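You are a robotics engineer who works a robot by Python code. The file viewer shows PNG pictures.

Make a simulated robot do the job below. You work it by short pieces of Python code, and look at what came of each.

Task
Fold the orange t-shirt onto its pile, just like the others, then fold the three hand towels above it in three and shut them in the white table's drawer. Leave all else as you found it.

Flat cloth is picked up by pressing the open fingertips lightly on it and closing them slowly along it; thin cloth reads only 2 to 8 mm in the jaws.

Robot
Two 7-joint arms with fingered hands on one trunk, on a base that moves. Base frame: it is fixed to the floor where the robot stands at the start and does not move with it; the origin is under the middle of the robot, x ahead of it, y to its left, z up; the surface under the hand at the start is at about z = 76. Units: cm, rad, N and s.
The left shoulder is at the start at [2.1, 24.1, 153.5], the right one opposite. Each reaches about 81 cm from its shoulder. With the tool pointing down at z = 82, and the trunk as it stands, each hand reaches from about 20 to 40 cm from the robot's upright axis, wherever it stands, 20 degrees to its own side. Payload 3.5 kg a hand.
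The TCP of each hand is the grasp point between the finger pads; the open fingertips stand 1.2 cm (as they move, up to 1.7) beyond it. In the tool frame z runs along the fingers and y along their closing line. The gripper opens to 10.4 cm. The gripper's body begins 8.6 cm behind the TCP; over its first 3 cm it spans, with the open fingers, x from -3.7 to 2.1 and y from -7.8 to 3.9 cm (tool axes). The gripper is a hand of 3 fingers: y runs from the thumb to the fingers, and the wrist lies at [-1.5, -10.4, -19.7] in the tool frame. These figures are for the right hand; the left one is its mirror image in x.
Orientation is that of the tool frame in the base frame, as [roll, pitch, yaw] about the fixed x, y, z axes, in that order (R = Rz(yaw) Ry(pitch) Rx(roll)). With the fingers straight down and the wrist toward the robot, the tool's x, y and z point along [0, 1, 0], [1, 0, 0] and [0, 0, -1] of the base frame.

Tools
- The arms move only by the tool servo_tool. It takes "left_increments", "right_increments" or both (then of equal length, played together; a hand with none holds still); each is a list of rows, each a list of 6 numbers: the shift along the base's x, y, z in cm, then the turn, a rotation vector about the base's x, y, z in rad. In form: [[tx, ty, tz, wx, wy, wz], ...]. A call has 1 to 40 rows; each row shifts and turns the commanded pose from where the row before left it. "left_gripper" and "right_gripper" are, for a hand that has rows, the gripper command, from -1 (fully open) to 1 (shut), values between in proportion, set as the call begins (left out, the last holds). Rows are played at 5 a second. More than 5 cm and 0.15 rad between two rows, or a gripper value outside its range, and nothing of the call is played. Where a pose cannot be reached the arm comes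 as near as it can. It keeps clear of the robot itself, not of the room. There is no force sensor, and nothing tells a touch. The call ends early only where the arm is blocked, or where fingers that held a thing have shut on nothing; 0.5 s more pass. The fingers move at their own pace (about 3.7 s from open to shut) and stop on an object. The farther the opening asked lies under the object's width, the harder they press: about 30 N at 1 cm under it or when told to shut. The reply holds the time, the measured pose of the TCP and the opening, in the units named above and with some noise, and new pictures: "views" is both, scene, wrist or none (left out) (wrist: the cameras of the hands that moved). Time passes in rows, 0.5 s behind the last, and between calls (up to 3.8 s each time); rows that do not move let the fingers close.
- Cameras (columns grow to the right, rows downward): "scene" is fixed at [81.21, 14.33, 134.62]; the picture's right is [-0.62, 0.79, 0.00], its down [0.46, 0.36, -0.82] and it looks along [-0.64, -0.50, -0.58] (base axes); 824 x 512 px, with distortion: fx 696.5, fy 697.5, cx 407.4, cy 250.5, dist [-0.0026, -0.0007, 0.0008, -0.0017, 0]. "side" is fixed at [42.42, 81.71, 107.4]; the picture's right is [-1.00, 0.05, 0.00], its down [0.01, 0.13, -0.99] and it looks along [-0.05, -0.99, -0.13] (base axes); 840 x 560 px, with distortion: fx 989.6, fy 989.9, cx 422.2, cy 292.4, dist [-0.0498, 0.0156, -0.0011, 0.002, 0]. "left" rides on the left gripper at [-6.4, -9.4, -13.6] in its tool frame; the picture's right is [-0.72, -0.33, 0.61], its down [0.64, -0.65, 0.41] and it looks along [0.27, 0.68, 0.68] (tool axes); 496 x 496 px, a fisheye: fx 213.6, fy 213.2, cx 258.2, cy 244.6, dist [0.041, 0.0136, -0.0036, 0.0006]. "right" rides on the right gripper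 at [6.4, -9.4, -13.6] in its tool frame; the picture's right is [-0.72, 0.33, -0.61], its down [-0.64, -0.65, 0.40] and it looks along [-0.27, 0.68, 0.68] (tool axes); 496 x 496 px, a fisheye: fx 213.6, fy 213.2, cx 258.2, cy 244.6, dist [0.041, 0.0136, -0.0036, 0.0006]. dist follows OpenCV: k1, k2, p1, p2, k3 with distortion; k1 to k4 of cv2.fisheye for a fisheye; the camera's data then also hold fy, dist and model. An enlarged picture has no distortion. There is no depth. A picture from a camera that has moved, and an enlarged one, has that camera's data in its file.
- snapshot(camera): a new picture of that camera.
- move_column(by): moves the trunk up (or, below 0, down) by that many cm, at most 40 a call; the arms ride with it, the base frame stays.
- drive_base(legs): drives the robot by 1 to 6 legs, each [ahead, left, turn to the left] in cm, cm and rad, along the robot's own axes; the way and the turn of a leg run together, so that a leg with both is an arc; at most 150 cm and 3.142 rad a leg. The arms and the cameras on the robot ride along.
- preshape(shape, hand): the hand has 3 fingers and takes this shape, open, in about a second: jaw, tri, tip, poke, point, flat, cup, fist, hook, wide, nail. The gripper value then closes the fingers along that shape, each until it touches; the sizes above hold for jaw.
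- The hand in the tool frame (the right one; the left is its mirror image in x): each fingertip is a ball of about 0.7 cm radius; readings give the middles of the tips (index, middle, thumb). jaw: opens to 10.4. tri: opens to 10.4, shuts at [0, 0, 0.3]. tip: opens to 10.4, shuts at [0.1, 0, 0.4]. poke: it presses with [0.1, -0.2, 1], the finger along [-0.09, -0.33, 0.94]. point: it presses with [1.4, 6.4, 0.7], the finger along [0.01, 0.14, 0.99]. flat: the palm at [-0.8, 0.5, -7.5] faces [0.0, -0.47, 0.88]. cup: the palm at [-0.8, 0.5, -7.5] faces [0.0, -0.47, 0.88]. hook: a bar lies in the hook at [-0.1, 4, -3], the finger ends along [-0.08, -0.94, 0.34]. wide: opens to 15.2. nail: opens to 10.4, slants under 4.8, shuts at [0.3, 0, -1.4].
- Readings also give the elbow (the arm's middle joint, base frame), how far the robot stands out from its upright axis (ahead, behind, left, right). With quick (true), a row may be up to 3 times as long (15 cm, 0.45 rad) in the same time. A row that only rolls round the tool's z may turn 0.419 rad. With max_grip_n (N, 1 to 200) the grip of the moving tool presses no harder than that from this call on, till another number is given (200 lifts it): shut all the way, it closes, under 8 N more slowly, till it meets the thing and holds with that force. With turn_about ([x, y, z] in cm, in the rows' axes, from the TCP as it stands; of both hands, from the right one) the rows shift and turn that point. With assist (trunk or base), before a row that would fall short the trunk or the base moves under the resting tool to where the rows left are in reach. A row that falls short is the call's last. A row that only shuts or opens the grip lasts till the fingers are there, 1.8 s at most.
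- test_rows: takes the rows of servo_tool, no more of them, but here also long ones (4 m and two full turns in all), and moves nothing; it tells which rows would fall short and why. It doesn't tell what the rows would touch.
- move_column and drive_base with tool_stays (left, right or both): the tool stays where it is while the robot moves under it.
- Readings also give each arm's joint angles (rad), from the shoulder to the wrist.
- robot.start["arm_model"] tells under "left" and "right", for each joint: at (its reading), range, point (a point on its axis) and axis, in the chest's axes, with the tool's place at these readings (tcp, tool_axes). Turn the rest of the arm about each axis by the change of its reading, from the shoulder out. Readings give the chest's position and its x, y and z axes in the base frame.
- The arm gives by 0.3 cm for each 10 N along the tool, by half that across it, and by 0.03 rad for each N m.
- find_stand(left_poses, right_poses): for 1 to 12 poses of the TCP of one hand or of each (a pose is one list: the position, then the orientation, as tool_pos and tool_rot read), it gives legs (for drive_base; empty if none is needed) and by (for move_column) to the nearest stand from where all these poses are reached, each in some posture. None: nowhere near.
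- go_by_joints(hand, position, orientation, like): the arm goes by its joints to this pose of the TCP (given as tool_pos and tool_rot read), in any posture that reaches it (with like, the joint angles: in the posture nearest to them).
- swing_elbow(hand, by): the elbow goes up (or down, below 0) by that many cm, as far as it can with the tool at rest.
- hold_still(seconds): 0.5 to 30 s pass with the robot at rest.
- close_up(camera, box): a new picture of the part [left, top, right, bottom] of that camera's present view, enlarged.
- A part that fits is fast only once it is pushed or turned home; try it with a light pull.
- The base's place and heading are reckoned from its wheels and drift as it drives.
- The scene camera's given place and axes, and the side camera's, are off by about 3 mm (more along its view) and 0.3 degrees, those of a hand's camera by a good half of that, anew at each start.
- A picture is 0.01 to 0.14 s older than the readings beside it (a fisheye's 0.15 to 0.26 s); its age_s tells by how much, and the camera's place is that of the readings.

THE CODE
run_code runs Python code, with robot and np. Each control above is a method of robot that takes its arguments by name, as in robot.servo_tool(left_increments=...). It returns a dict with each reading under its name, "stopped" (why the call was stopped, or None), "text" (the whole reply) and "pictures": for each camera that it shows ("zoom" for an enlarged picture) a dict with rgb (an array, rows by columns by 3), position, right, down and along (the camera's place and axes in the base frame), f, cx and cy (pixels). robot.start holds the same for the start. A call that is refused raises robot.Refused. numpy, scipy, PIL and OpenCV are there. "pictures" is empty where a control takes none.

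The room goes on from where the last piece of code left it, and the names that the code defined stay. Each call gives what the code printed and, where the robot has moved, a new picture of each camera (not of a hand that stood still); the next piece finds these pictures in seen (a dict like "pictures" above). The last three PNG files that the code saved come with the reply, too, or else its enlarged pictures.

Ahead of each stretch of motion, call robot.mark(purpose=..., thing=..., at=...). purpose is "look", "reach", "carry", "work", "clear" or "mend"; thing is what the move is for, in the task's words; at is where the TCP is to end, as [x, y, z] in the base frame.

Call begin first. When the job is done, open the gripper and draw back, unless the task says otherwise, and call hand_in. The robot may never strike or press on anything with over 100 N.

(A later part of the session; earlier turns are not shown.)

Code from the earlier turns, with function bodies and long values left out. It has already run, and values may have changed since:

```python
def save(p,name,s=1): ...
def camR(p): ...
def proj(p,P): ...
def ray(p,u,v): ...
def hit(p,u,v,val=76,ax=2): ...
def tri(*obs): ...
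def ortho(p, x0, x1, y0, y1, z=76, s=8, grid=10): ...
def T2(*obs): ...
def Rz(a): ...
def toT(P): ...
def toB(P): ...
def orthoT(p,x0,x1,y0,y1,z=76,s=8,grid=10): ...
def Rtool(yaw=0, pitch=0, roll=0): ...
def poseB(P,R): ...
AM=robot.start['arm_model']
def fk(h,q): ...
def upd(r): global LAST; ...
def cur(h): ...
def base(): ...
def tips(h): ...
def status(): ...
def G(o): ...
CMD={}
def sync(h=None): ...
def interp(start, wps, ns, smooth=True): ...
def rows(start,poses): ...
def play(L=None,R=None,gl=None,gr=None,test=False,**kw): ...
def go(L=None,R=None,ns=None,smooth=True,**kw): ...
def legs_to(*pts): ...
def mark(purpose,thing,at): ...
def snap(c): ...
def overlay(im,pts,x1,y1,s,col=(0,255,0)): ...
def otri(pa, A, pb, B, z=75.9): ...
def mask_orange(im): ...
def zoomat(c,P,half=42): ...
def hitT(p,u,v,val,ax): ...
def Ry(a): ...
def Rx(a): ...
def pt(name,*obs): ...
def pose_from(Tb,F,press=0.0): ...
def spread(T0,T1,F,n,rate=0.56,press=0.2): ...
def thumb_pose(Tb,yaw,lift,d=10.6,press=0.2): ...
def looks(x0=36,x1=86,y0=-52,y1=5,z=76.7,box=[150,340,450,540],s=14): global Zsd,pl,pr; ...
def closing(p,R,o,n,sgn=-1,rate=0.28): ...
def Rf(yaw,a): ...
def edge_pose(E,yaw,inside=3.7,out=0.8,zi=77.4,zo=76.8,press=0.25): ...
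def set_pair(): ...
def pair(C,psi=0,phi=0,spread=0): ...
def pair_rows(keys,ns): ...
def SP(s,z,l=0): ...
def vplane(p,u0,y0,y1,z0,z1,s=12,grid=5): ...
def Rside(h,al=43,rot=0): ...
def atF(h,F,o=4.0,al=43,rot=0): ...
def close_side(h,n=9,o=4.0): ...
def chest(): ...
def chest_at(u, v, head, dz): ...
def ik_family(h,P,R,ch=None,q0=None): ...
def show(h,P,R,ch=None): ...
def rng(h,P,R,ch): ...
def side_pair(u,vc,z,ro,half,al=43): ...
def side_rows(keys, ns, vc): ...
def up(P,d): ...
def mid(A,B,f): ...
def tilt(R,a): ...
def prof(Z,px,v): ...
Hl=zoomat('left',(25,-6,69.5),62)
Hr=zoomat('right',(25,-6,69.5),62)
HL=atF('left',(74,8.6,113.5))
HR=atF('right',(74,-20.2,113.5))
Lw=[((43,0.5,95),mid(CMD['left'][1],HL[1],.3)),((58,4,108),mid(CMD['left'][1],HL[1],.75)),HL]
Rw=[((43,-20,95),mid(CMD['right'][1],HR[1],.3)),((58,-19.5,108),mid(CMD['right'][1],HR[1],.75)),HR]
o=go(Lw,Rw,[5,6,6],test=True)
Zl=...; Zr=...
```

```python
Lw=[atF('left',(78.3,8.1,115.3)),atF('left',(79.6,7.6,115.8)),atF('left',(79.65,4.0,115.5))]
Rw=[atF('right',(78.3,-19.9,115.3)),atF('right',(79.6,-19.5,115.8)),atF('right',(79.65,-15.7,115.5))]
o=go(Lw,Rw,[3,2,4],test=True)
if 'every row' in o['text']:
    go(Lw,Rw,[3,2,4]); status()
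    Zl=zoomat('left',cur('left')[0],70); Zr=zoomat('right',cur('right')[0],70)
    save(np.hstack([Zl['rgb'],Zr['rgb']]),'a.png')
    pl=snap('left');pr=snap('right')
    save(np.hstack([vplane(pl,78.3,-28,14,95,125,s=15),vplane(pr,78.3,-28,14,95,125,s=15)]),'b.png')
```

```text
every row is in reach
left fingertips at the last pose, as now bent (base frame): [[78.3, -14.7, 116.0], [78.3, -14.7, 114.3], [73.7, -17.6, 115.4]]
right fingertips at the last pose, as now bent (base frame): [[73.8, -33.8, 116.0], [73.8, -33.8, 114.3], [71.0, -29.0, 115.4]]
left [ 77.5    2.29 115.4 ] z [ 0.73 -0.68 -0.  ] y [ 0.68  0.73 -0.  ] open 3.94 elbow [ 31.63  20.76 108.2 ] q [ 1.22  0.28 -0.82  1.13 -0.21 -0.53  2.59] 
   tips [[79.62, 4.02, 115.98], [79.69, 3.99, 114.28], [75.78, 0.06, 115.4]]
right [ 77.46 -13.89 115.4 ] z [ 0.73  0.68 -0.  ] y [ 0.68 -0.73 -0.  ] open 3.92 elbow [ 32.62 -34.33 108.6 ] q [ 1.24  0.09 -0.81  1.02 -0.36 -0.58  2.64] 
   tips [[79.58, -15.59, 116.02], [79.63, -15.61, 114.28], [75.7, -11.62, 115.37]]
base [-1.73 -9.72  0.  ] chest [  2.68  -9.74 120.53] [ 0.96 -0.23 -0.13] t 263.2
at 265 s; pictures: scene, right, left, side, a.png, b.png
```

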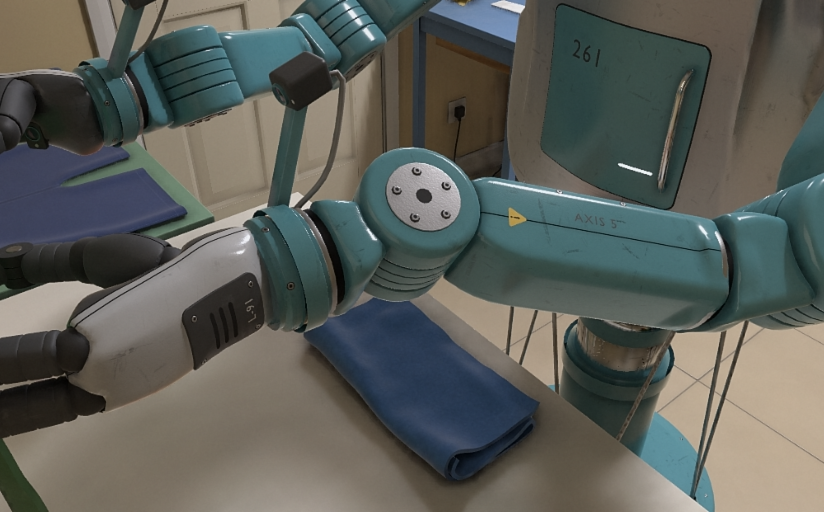

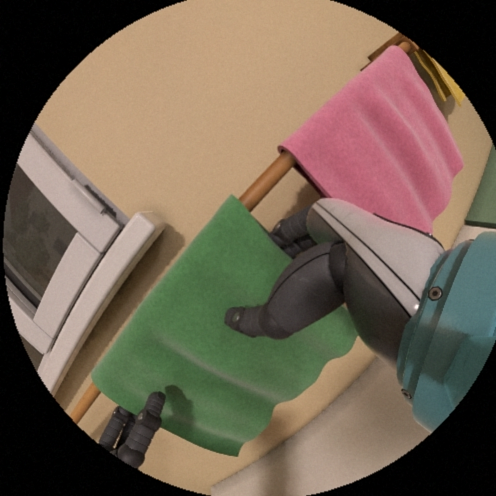

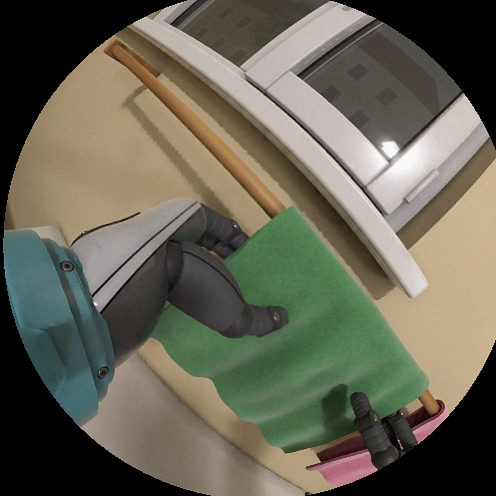

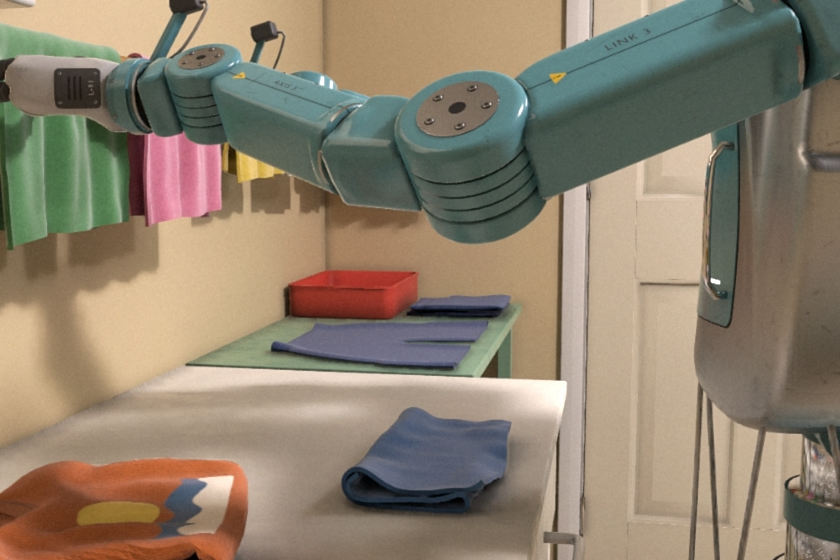

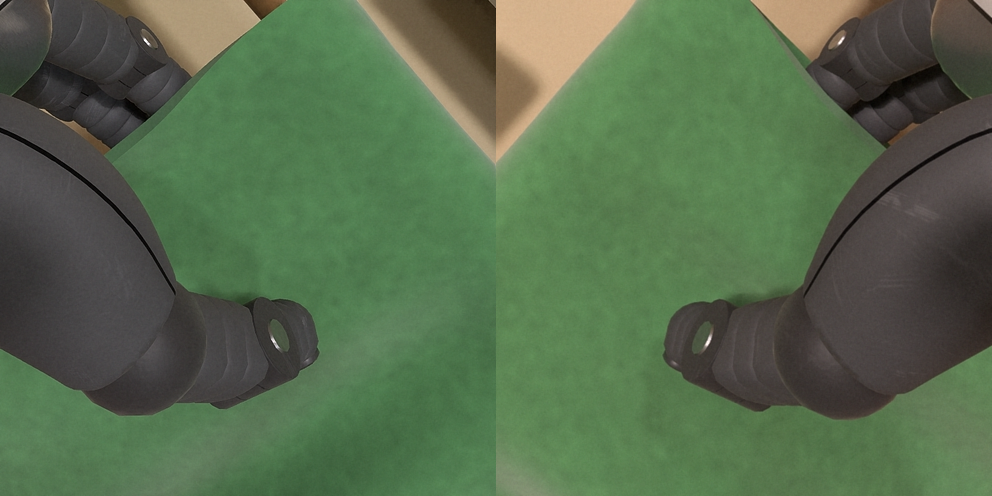

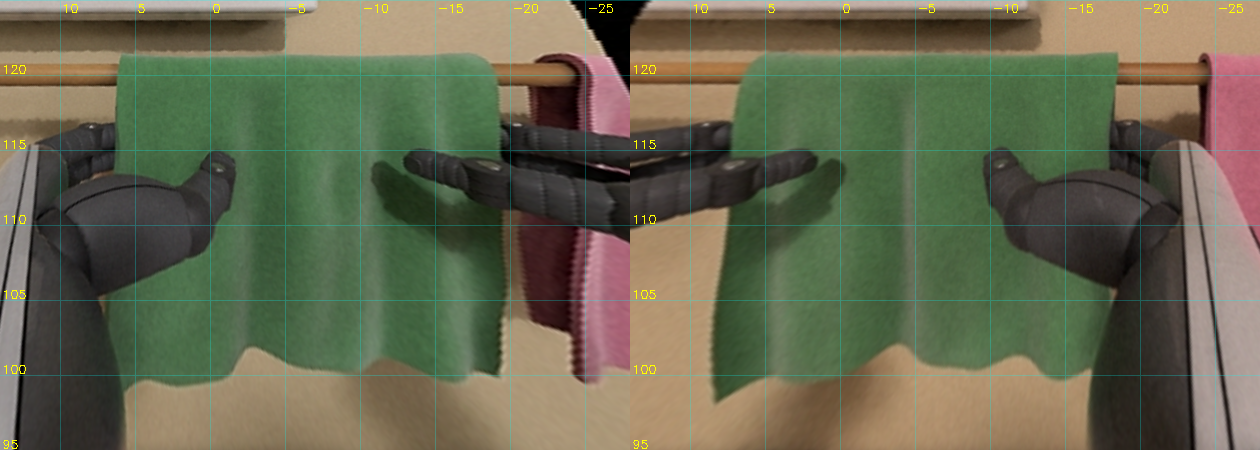

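```python
Lw=[atF('left',(79.1,4.3,102.8))]; Rw=[atF('right',(79.1,-15.3,103.7))]
o=go(Lw,Rw,[7],test=True)
if 'every row' in o['text']:
    go(Lw,Rw,[7])
    pl=snap('left');pr=snap('right')
    Zl=zoomat('left',cur('left')[0],70); Zr=zoomat('right',cur('right')[0],70)
    save(np.hstack([Zl['rgb'],Zr['rgb']]),'a.png')
    save(np.hstack([vplane(pl,78.0,-28,14,92,122,s=15),vplane(pr,78.0,-28,14,92,122,s=15)]),'b.png'); status()
```

```text
every row is in reach
left fingertips at the last pose, as now bent (base frame): [[77.9, -14.2, 103.3], [77.8, -14.2, 101.6], [73.2, -17.2, 102.7]]
right fingertips at the last pose, as now bent (base frame): [[73.4, -33.3, 104.2], [73.4, -33.3, 102.5], [70.6, -28.6, 103.6]]
left [ 76.86   2.66 102.68] z [ 0.73 -0.68  0.  ] y [0.68 0.73 0.  ] open 3.94 elbow [ 28.21  15.31 101.2 ] q [ 0.93  0.07 -0.42  0.93 -0.75 -0.21  2.65] 
   tips [[78.99, 4.38, 103.26], [79.06, 4.36, 101.56], [75.15, 0.42, 102.67]]
right [ 76.92 -13.56 103.55] z [ 0.73  0.68 -0.  ] y [ 0.68 -0.73 -0.  ] open 3.92 elbow [ 29.77 -30.6  103.5 ] q [ 1.03 -0.05 -0.6   0.8  -1.02 -0.35  3.01] 
   tips [[79.04, -15.26, 104.17], [79.09, -15.28, 102.43], [75.16, -11.29, 103.52]]
base [-1.73 -9.72  0.  ] chest [  2.69  -9.73 120.46] [ 0.96 -0.23 -0.13] t 266.4
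at 266 s; pictures: scene, right, left, side, a.png, b.png
```

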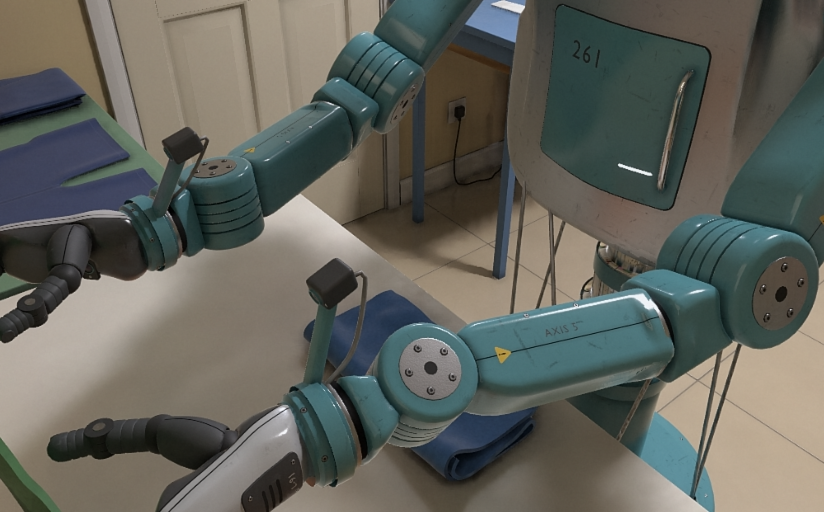

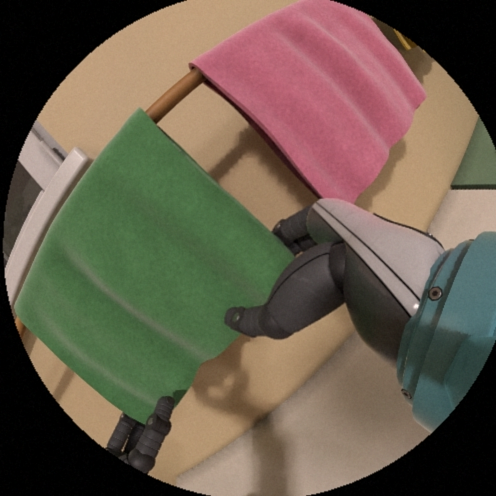

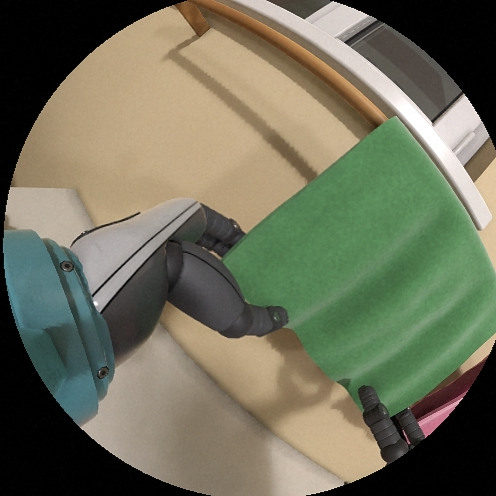

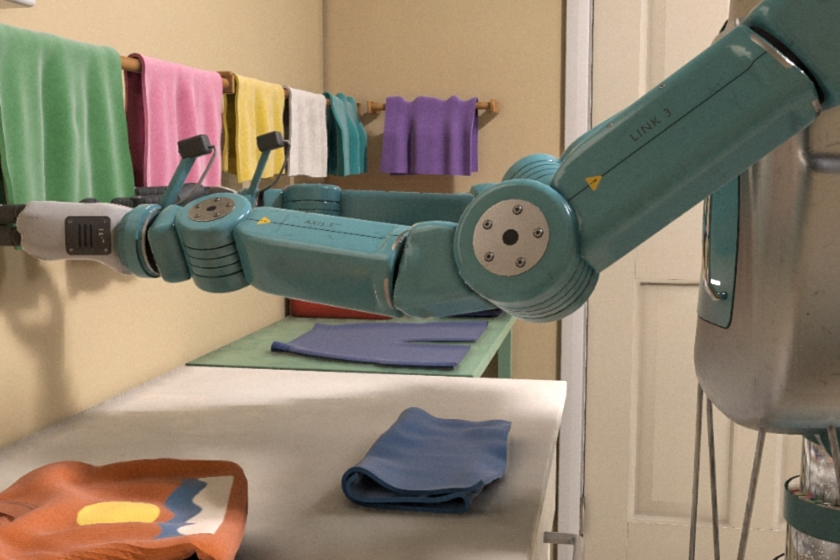

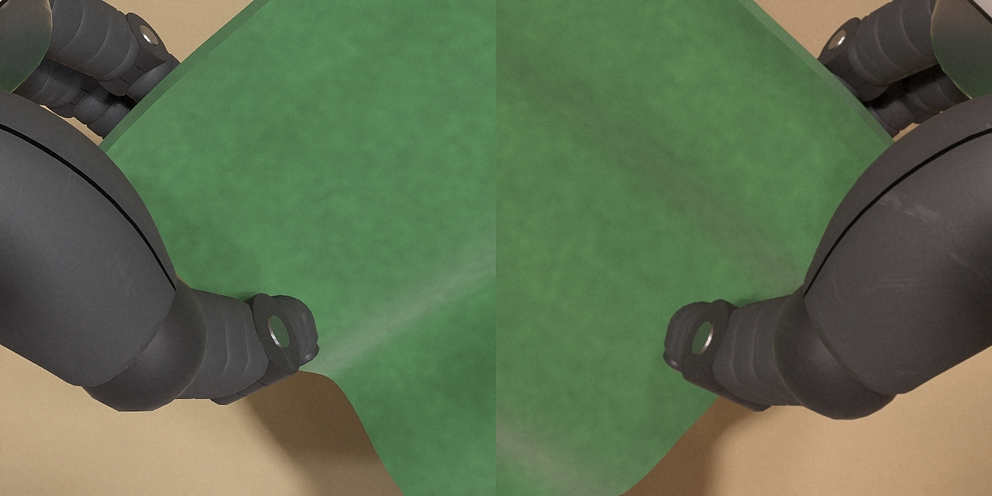

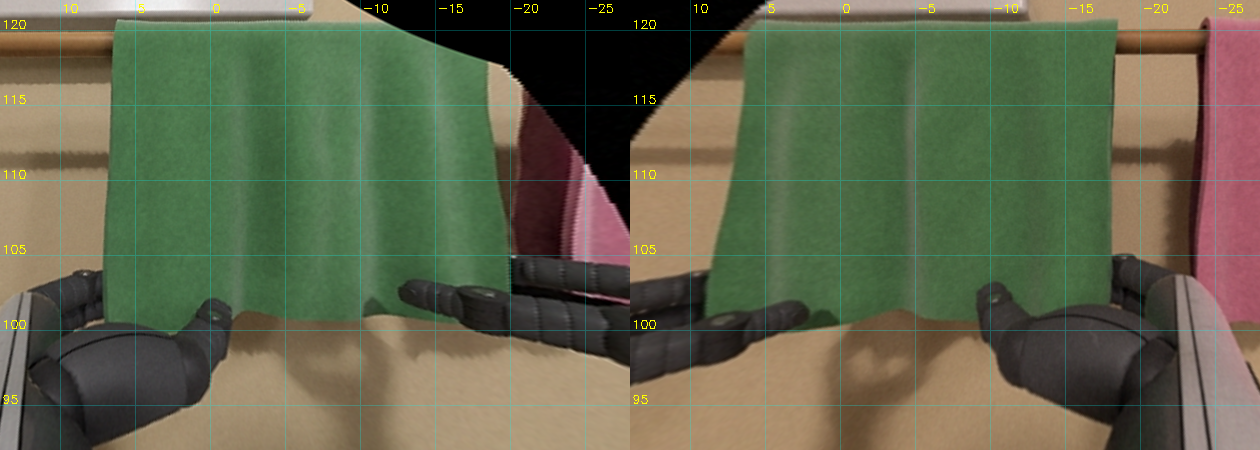

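```python
print(AM['right']['range'])
play(close_side('left'),close_side('right'),gl=1,gr=1); status()
vc=(CMD['left'][0][1]+CMD['right'][0][1])/2; hf=(CMD['left'][0][1]-CMD['right'][0][1])/2; print(vc,hf)
L,R=side_rows([(72,105,0,hf),(66,110.5,0,hf+.1),(60,118,5,hf+.2),(55,121.5,8,hf+.2)],[4,4,5,4],vc)
o=play(L,R,test=True)
if 'every row' in o['text']:
    mark('carry','green hand towel',(55,vc,121.5))
    play(L[:8],R[:8]); status()
```

```text
[[-1.15192, 2.96706], [-0.40143, 2.56563], [-2.56563, 2.56563], [0.03491, 2.51327], [-2.86234, 2.86234], [-2.00713, 2.00713], [-3.00197, 3.00197]]
left [ 78.     3.72 102.71] z [ 0.73 -0.68  0.  ] y [0.68 0.73 0.  ] open 0.0 elbow [ 28.95  14.77 102.2 ] q [ 0.97  0.04 -0.35  0.83 -0.8  -0.14  2.66] 
   tips [[78.44, 3.6, 103.4], [78.38, 3.62, 101.79], [77.6, 2.69, 102.67]]
right [ 78.02 -14.72 103.59] z [ 0.73  0.68 -0.  ] y [ 0.68 -0.73 -0.  ] open 0.0 elbow [ 30.04 -29.61 104.1 ] q [ 1.05 -0.1  -0.44  0.71 -1.18 -0.26  3.03] 
   tips [[78.57, -14.8, 104.33], [78.65, -14.71, 102.64], [77.8, -13.96, 103.44]]
base [-1.73 -9.72  0.  ] chest [  2.69  -9.74 120.46] [ 0.96 -0.23 -0.13] t 268.7
-5.5 9.26732316541278
every row is in reach
left fingertips at the last pose, as now bent (base frame): [[54.8, -9.2, 122.1], [54.6, -9.1, 120.4], [53.8, -9.9, 121.5]]
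right fingertips at the last pose, as now bent (base frame): [[50.7, -27.5, 122.0], [50.5, -27.4, 120.3], [50.0, -26.5, 121.3]]
left [ 65.94   3.78 110.4 ] z [ 0.73 -0.68  0.  ] y [0.68 0.73 0.  ] open 0.0 elbow [23.32 24.93 98.8 ] q [ 0.76  0.41 -0.61  1.75 -0.28 -0.73  2.44] 
   tips [[66.38, 3.65, 111.09], [66.25, 3.67, 109.26], [65.53, 2.83, 110.3]]
right [ 66.04 -14.8  110.31] z [ 0.73  0.68 -0.  ] y [ 0.68 -0.73 -0.  ] open 0.0 elbow [ 24.76 -37.15  97.7 ] q [ 0.78  0.17 -0.64  1.66 -0.45 -0.8   2.4 ] 
   tips [[66.68, -14.7, 111.0], [66.77, -14.79, 109.28], [65.85, -14.02, 110.11]]
base [-1.73 -9.72  0.  ] chest [  2.72  -9.74 120.46] [ 0.96 -0.23 -0.13] t 271.2
at 271 s; pictures: scene, right, left, side
```

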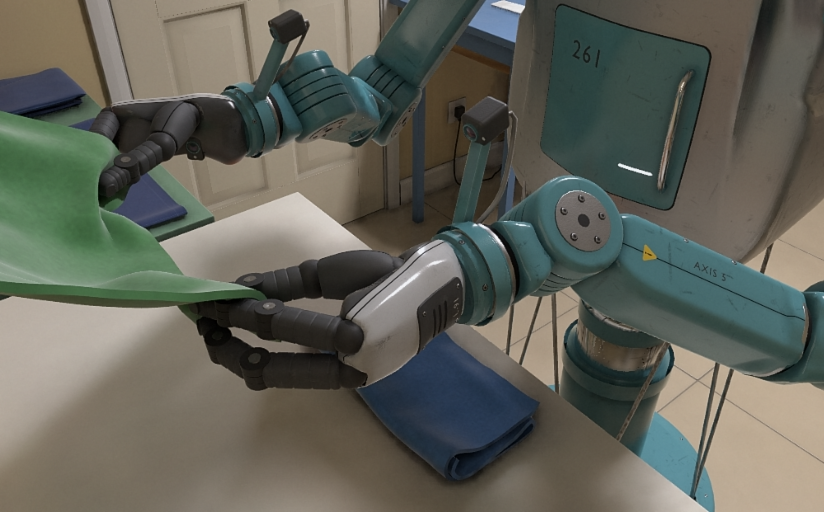

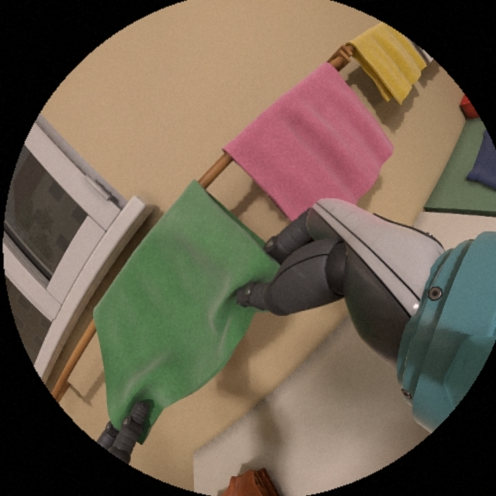

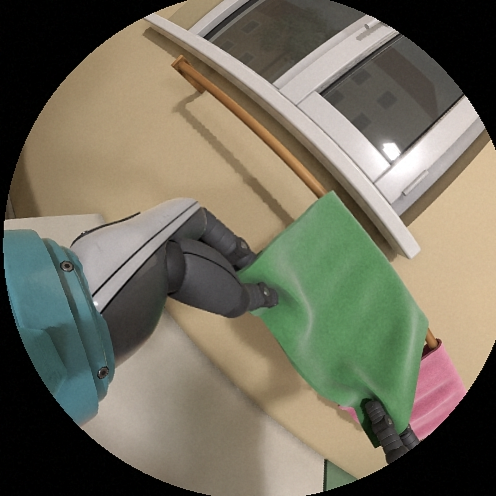

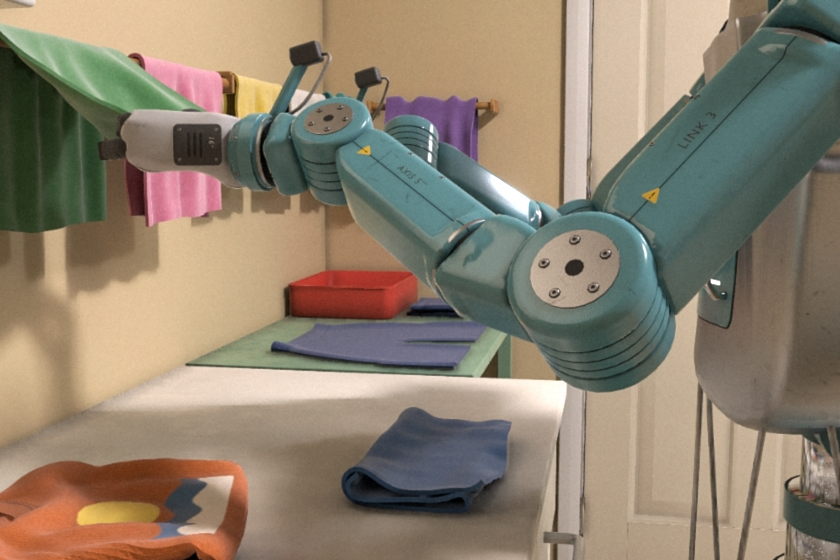

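```python
play(L[8:],R[8:])
mark('carry','green hand towel',(41,-5.5,121.5))
upd(robot.drive_base(legs=legs_to((-15.5,-9.7,0)))); sync(); status()
```

```text
left [ 41.52   3.86 121.43] z [ 0.72 -0.68 -0.11] y [ 0.68  0.73 -0.09] open 0.0 elbow [ 12.32  28.36 103.5 ] q [ 0.94  0.53 -0.56  2.29  0.12 -1.42  2.3 ] 
   tips [[42.05, 3.73, 122.05], [41.66, 3.76, 120.26], [41.09, 2.92, 121.38]]
right [ 41.52 -15.01 121.44] z [ 0.72  0.68 -0.1 ] y [ 0.68 -0.73 -0.09] open 0.0 elbow [ 14.9  -38.49 101.8 ] q [ 0.96  0.21 -0.67  2.19 -0.13 -1.53  2.23] 
   tips [[42.24, -14.91, 122.03], [42.1, -15.0, 120.32], [41.31, -14.23, 121.27]]
base [-15.28  -9.89   0.  ] chest [-10.77  -9.72 120.48] [ 0.96 -0.23 -0.13] t 275.4
at 276 s; pictures: scene, right, left, side
```

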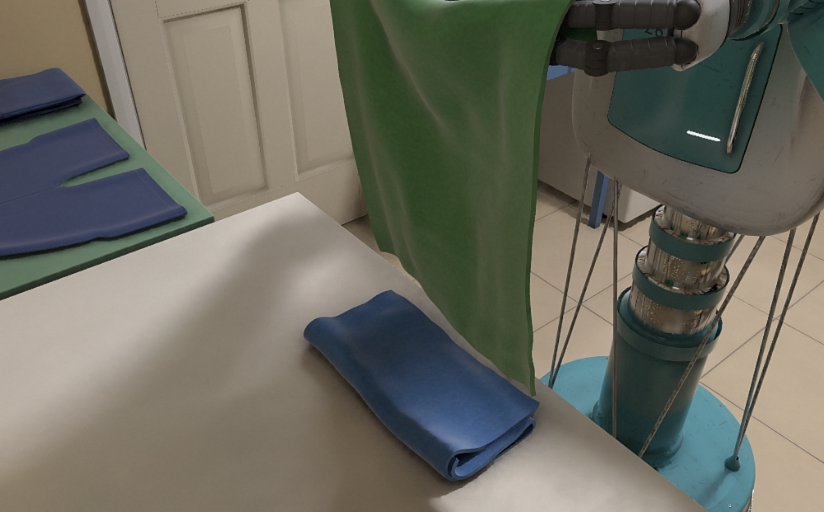

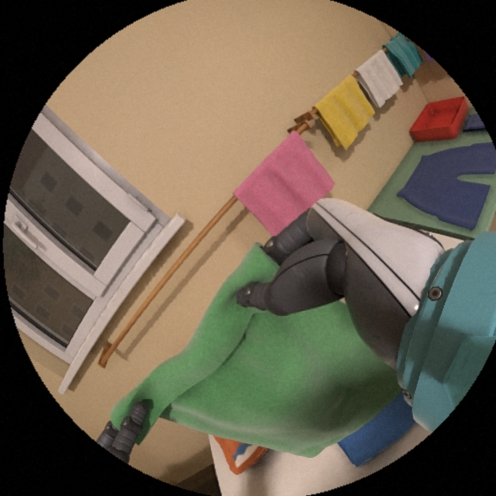

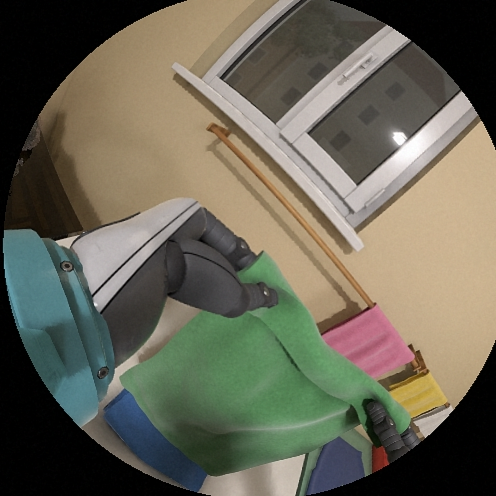

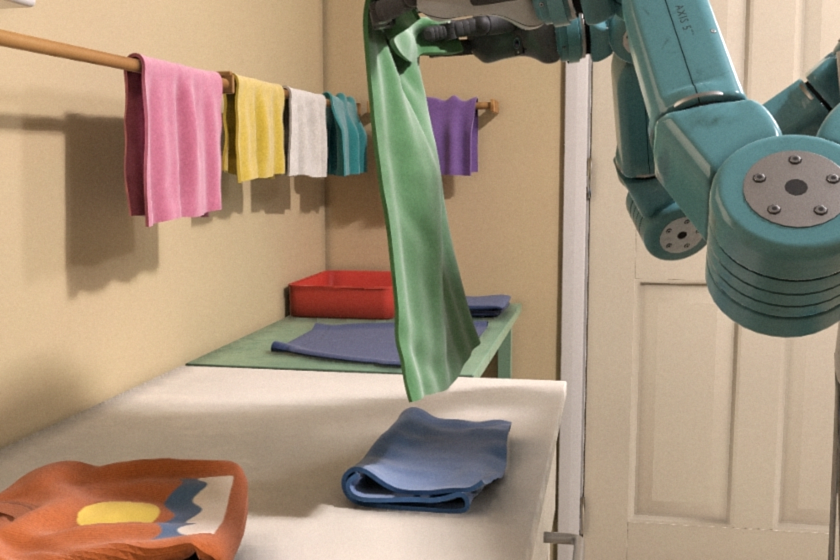

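```python
mark('carry','green hand towel',(74,-9,114))
upd(robot.drive_base(legs=legs_to((4.2,-9.5,0)))); sync(); status()
L,R=side_rows([(73.5,123,22,9.6)],[7],-9)
o=play(L,R,test=True)
if 'every row' in o['text']:
    play(L,R)
    upd(robot.move_column(by=-8.5)); sync(); status()
pl=snap('left');pr=snap('right');pd=snap('side');ps=snap('scene')
save(pl,'a.png');save(pr,'b.png')
```

```text
left [ 60.64   3.99 121.4 ] z [ 0.72 -0.69 -0.11] y [ 0.68  0.73 -0.09] open 0.0 elbow [ 31.51  28.54 103.5 ] q [ 0.94  0.53 -0.56  2.29  0.12 -1.42  2.3 ] 
   tips [[61.18, 3.85, 122.02], [60.79, 3.88, 120.23], [60.21, 3.05, 121.35]]
right [ 60.56 -14.88 121.41] z [ 0.73  0.68 -0.1 ] y [ 0.67 -0.73 -0.09] open 0.0 elbow [ 33.77 -38.27 101.8 ] q [ 0.96  0.21 -0.67  2.19 -0.13 -1.53  2.23] 
   tips [[61.16, -14.92, 121.97], [61.14, -14.88, 120.29], [60.35, -14.1, 121.24]]
base [ 3.64 -9.15 -0.01] chest [  8.29  -9.34 120.47] [ 0.96 -0.24 -0.13] t 279.0
every row is in reach
left fingertips at the last pose, as now bent (base frame): [[72.2, -16.9, 123.5], [71.5, -16.7, 121.9], [71.1, -17.5, 123.0]]
right fingertips at the last pose, as now bent (base frame): [[67.9, -35.5, 123.4], [67.4, -35.3, 121.8], [67.1, -34.5, 122.9]]
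left [ 73.47   0.59 114.57] z [ 0.68 -0.68 -0.27] y [ 0.63  0.73 -0.26] open 0.0 elbow [39.53 10.11 97.  ] q [ 1.18 -0.13 -0.14  1.75 -0.06 -1.54  1.68] 
   tips [[74.14, 0.46, 115.04], [73.33, 0.48, 113.4], [73.05, -0.35, 114.63]]
right [ 73.46 -18.68 114.66] z [ 0.68  0.68 -0.28] y [ 0.63 -0.73 -0.25] open 0.0 elbow [ 39.08 -27.43  97.2 ] q [ 1.18 -0.19 -0.12  1.73 -0.1  -1.53  1.65] 
   tips [[74.18, -18.71, 115.06], [73.75, -18.67, 113.43], [73.21, -17.89, 114.54]]
base [ 3.67 -9.16 -0.01] chest [ 11.18  -9.37 111.91] [ 0.95 -0.23 -0.21] t 283.8
at 286 s; pictures: scene, right, left, side, a.png, b.png
```

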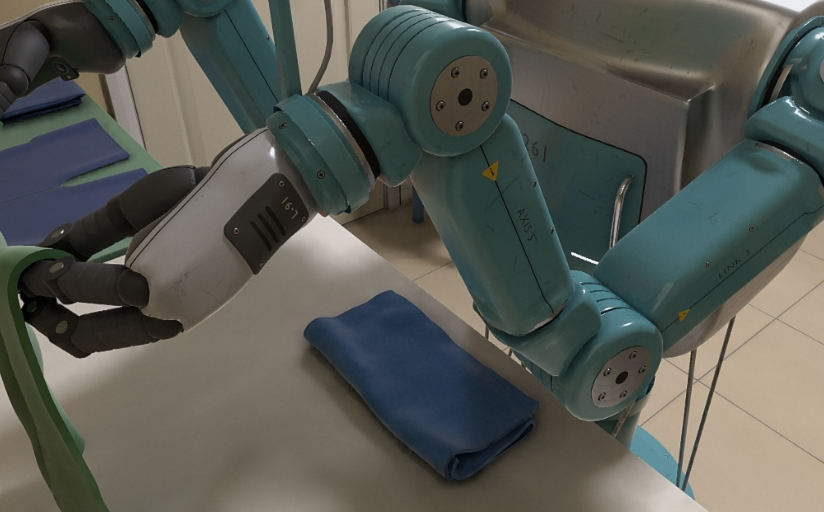

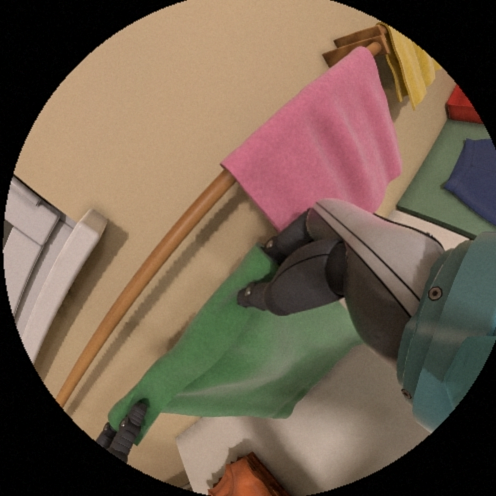

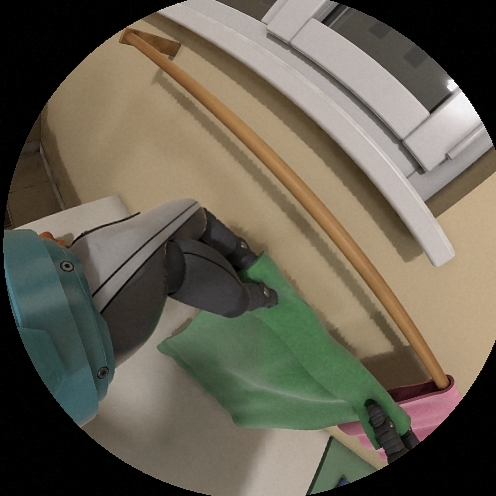

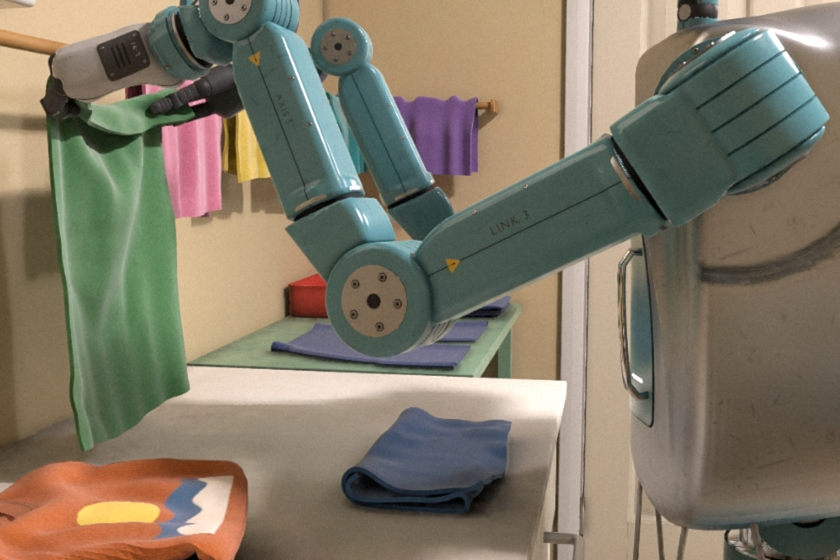

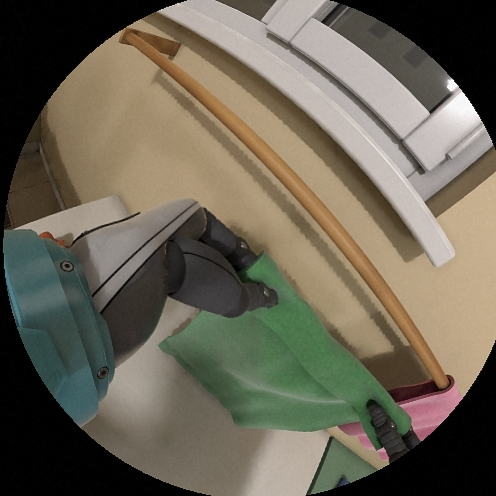

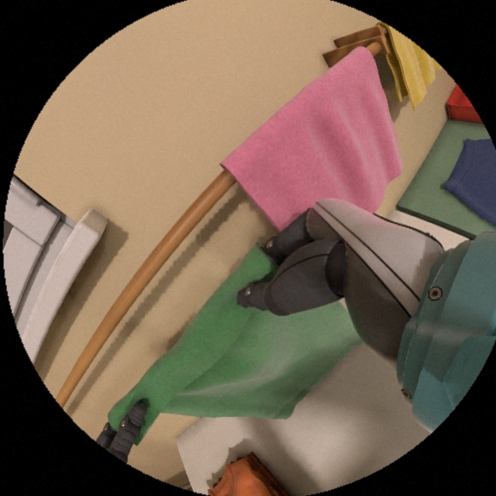

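```python
pt('tailL',(pd,84,451,1),(pl,159,347,1)); pt('tailL r',(pr,291,417,1),(pl,159,347,1))
print(hitT(pd,188,391,-22.5,1))
L,R=side_rows([(76.3,114.2,34,9.7),(76,111.8,42,9.8),(71,108,48,9.8),(60.5,98.5,62,9.9)],[4,3,4,7],-9)
o=play(L,R,test=True)
ch=chest()
for k in [(60.5,98.5,62,9.9),(52.5,90.5,80,10),(50,86,97,10),(55.5,80,120,10)]:
    a,b=side_pair(k[0],-9,*k[1:]); d,res=ik_family('left',a[0],a[1],ch)
    print(k,round(d,1),[(r[0],round(r[3],2),round(r[2][2])) for r in res])
```

```text
tailL [72.97  1.78 79.35] [0.27, 0.27]
tailL r [73.15  1.85 77.95] [0.43, 0.43]
[ 72.13 -22.5   80.03]
every row is in reach
left fingertips at the last pose, as now bent (base frame): [[59.9, -13.6, 98.4], [58.3, -13.2, 97.7], [58.6, -14.2, 98.7]]
right fingertips at the last pose, as now bent (base frame): [[55.3, -32.7, 98.2], [53.9, -32.3, 97.3], [54.4, -31.7, 98.4]]
(60.5, 98.5, 62, 9.9) 37.1 [(120, 0.09, 125), (100, 0.15, 117), (80, 0.24, 110), (60, 0.18, 102), (40, -0.04, 97), (20, -0.2, 93), (0, -0.24, 92), (-20, -0.17, 94)]
(52.5, 90.5, 80, 10) 34.9 [(120, 0.1, 122), (100, 0.1, 114), (80, 0.15, 106), (60, 0.1, 99), (40, -0.16, 93), (20, -0.37, 89), (0, -0.45, 88), (-20, -0.38, 90)]
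(50, 86, 97, 10) 38.9 [(120, 0.33, 119), (100, 0.25, 112), (80, 0.24, 105), (60, 0.08, 98), (40, -0.19, 92), (20, -0.42, 89), (0, -0.54, 88), (-20, -0.5, 89)]
(55.5, 80, 120, 10) 53.7 [(120, 0.45, 110), (100, 0.36, 107), (80, 0.19, 103), (60, 0.02, 99), (40, -0.14, 96), (20, -0.28, 95), (0, -0.35, 94), (-20, -0.34, 95)]
at 286 s; pictures: scene, side
```

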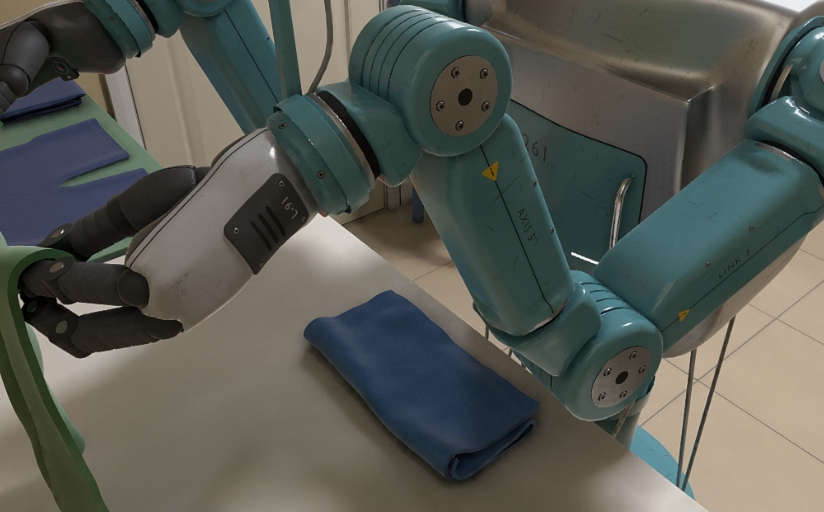

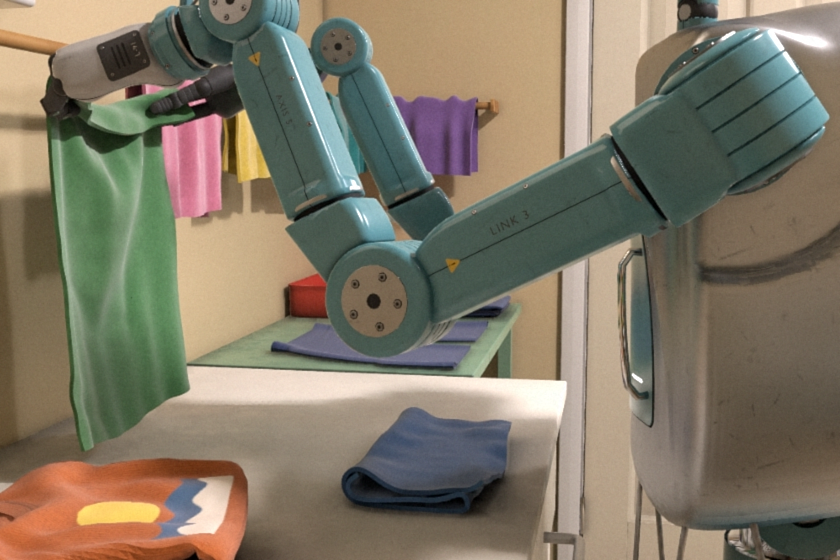

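```python
L,R=side_rows([(76.4,113.3,34,9.7),(76.1,110.8,42,9.8),(71.2,107,48,9.8),(60.7,97.5,60,9.9)],[4,3,4,7],-9)
o=play(L,R,test=True)
if 'every row' in o['text']:
    mark('carry','green hand towel',(60.7,-9,97.5))
    play(L,R); status()
    looks(38,85,-32,15,z=76.5,box=[20,230,420,500])
```

```text
every row is in reach
left fingertips at the last pose, as now bent (base frame): [[60.1, -13.7, 97.4], [58.5, -13.3, 96.6], [58.8, -14.2, 97.7]]
right fingertips at the last pose, as now bent (base frame): [[55.5, -32.8, 97.2], [54.2, -32.4, 96.3], [54.6, -31.7, 97.4]]
left [60.82  0.93 97.39] z [ 0.37 -0.68 -0.63] y [ 0.34  0.73 -0.59] open 0.0 elbow [37.96 26.49 98.6 ] q [ 1.22  0.47 -0.73  1.99  0.79 -1.89  2.51] 
   tips [[61.65, 0.71, 97.4], [60.06, 0.75, 96.51], [60.55, 0.13, 97.53]]
right [ 60.79 -18.9   97.36] z [ 0.37  0.68 -0.63] y [ 0.34 -0.73 -0.59] open 0.0 elbow [ 38.   -44.77  98.7 ] q [ 1.23  0.44 -0.75  1.98  0.78 -1.89  2.52] 
   tips [[61.73, -18.83, 97.18], [60.26, -18.8, 96.2], [60.46, -18.09, 97.35]]
base [ 3.68 -9.15 -0.01] chest [ 11.2   -9.35 112.04] [ 0.95 -0.23 -0.21] t 289.6
at 290 s; pictures: scene, right, left, side, a.png, b.png, c.png
```

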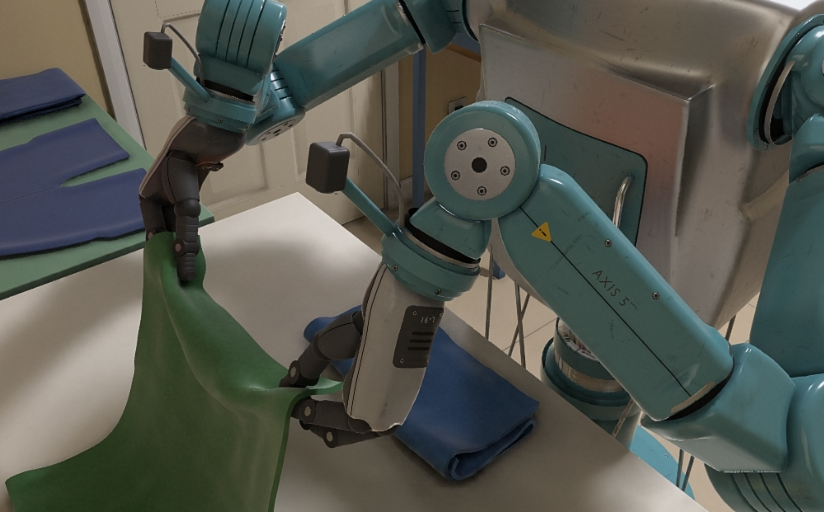

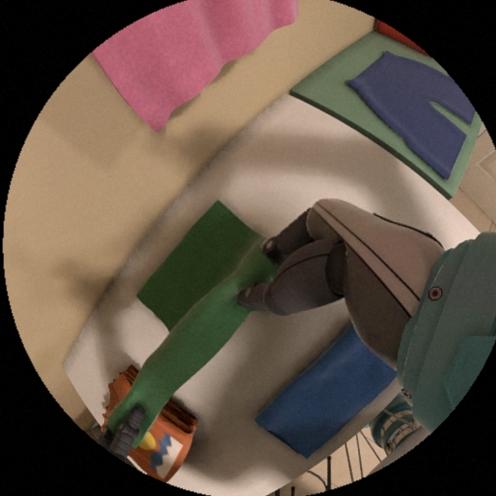

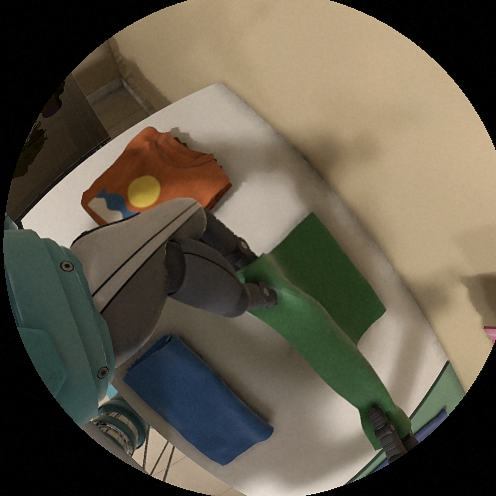

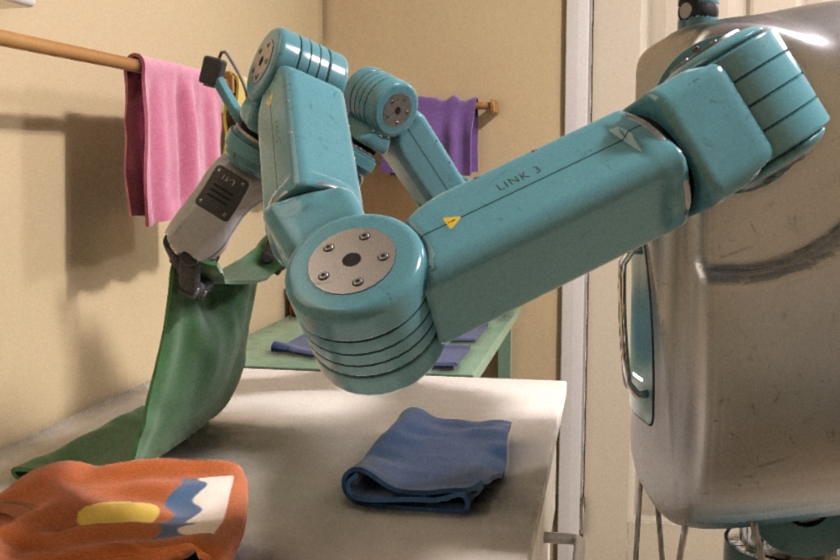

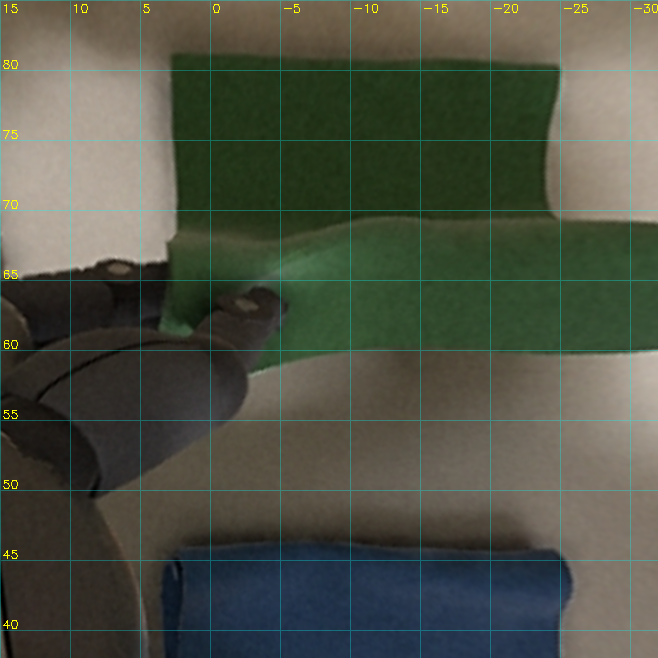

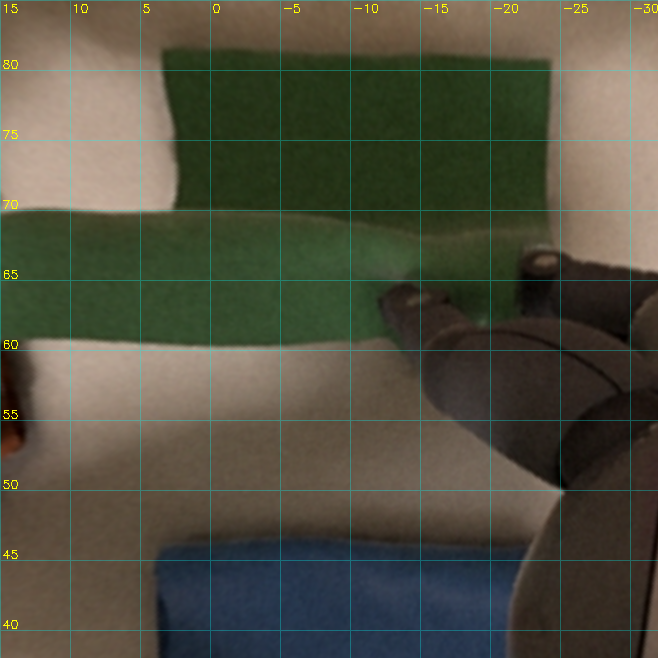

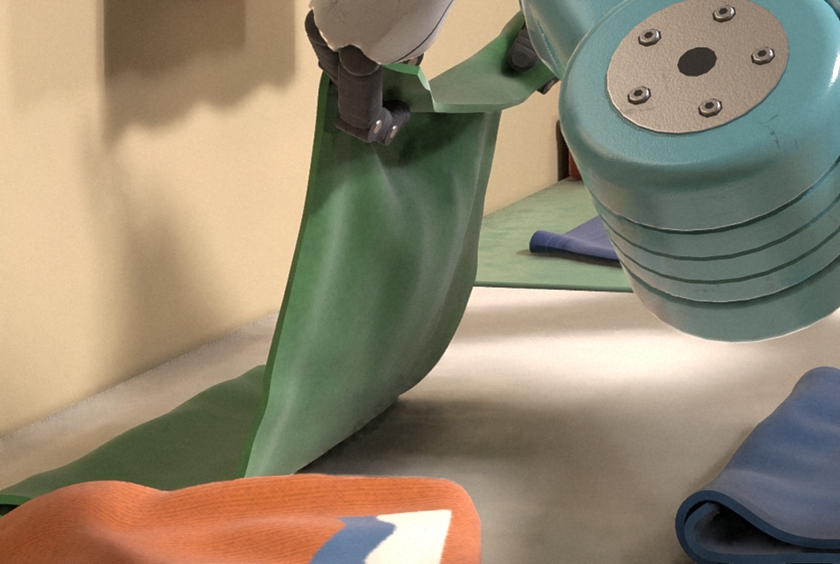

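```python
L,R=side_rows([(53.5,94.3,64,10),(45.5,91,68,10)],[4,5],-10.2)
o=play(L,R,test=True)
if 'every row' in o['text']:
    mark('carry','green hand towel',(45.5,-10.2,91))
    play(L,R); status()
    looks(38,85,-32,15,z=76.5,box=[20,260,460,540])
```

```text
every row is in reach
left fingertips at the last pose, as now bent (base frame): [[45.0, -11.3, 90.9], [43.3, -10.9, 90.2], [43.8, -11.6, 91.2]]
right fingertips at the last pose, as now bent (base frame): [[40.4, -30.5, 90.6], [38.9, -30.2, 89.8], [39.4, -29.5, 90.9]]
left [45.6 -0.3 90.9] z [ 0.28 -0.68 -0.68] y [ 0.25  0.73 -0.63] open 0.0 elbow [34.47 29.46 95.8 ] q [ 1.07  0.59 -0.9   2.47  0.91 -2.01  2.96] 
   tips [[46.42, -0.53, 90.8], [44.72, -0.49, 90.14], [45.35, -1.1, 91.08]]
right [ 45.58 -20.22  90.82] z [ 0.28  0.68 -0.68] y [ 0.25 -0.73 -0.63] open 0.0 elbow [ 32.93 -49.79  95.7 ] q [ 1.04  0.64 -0.86  2.49  0.92 -1.99  2.92] 
   tips [[46.48, -20.15, 90.52], [44.9, -20.12, 89.75], [45.25, -19.4, 90.85]]
base [ 3.68 -9.15 -0.01] chest [ 11.21  -9.36 112.02] [ 0.95 -0.23 -0.21] t 292.7
at 293 s; pictures: scene, right, left, side, a.png, b.png, c.png
```

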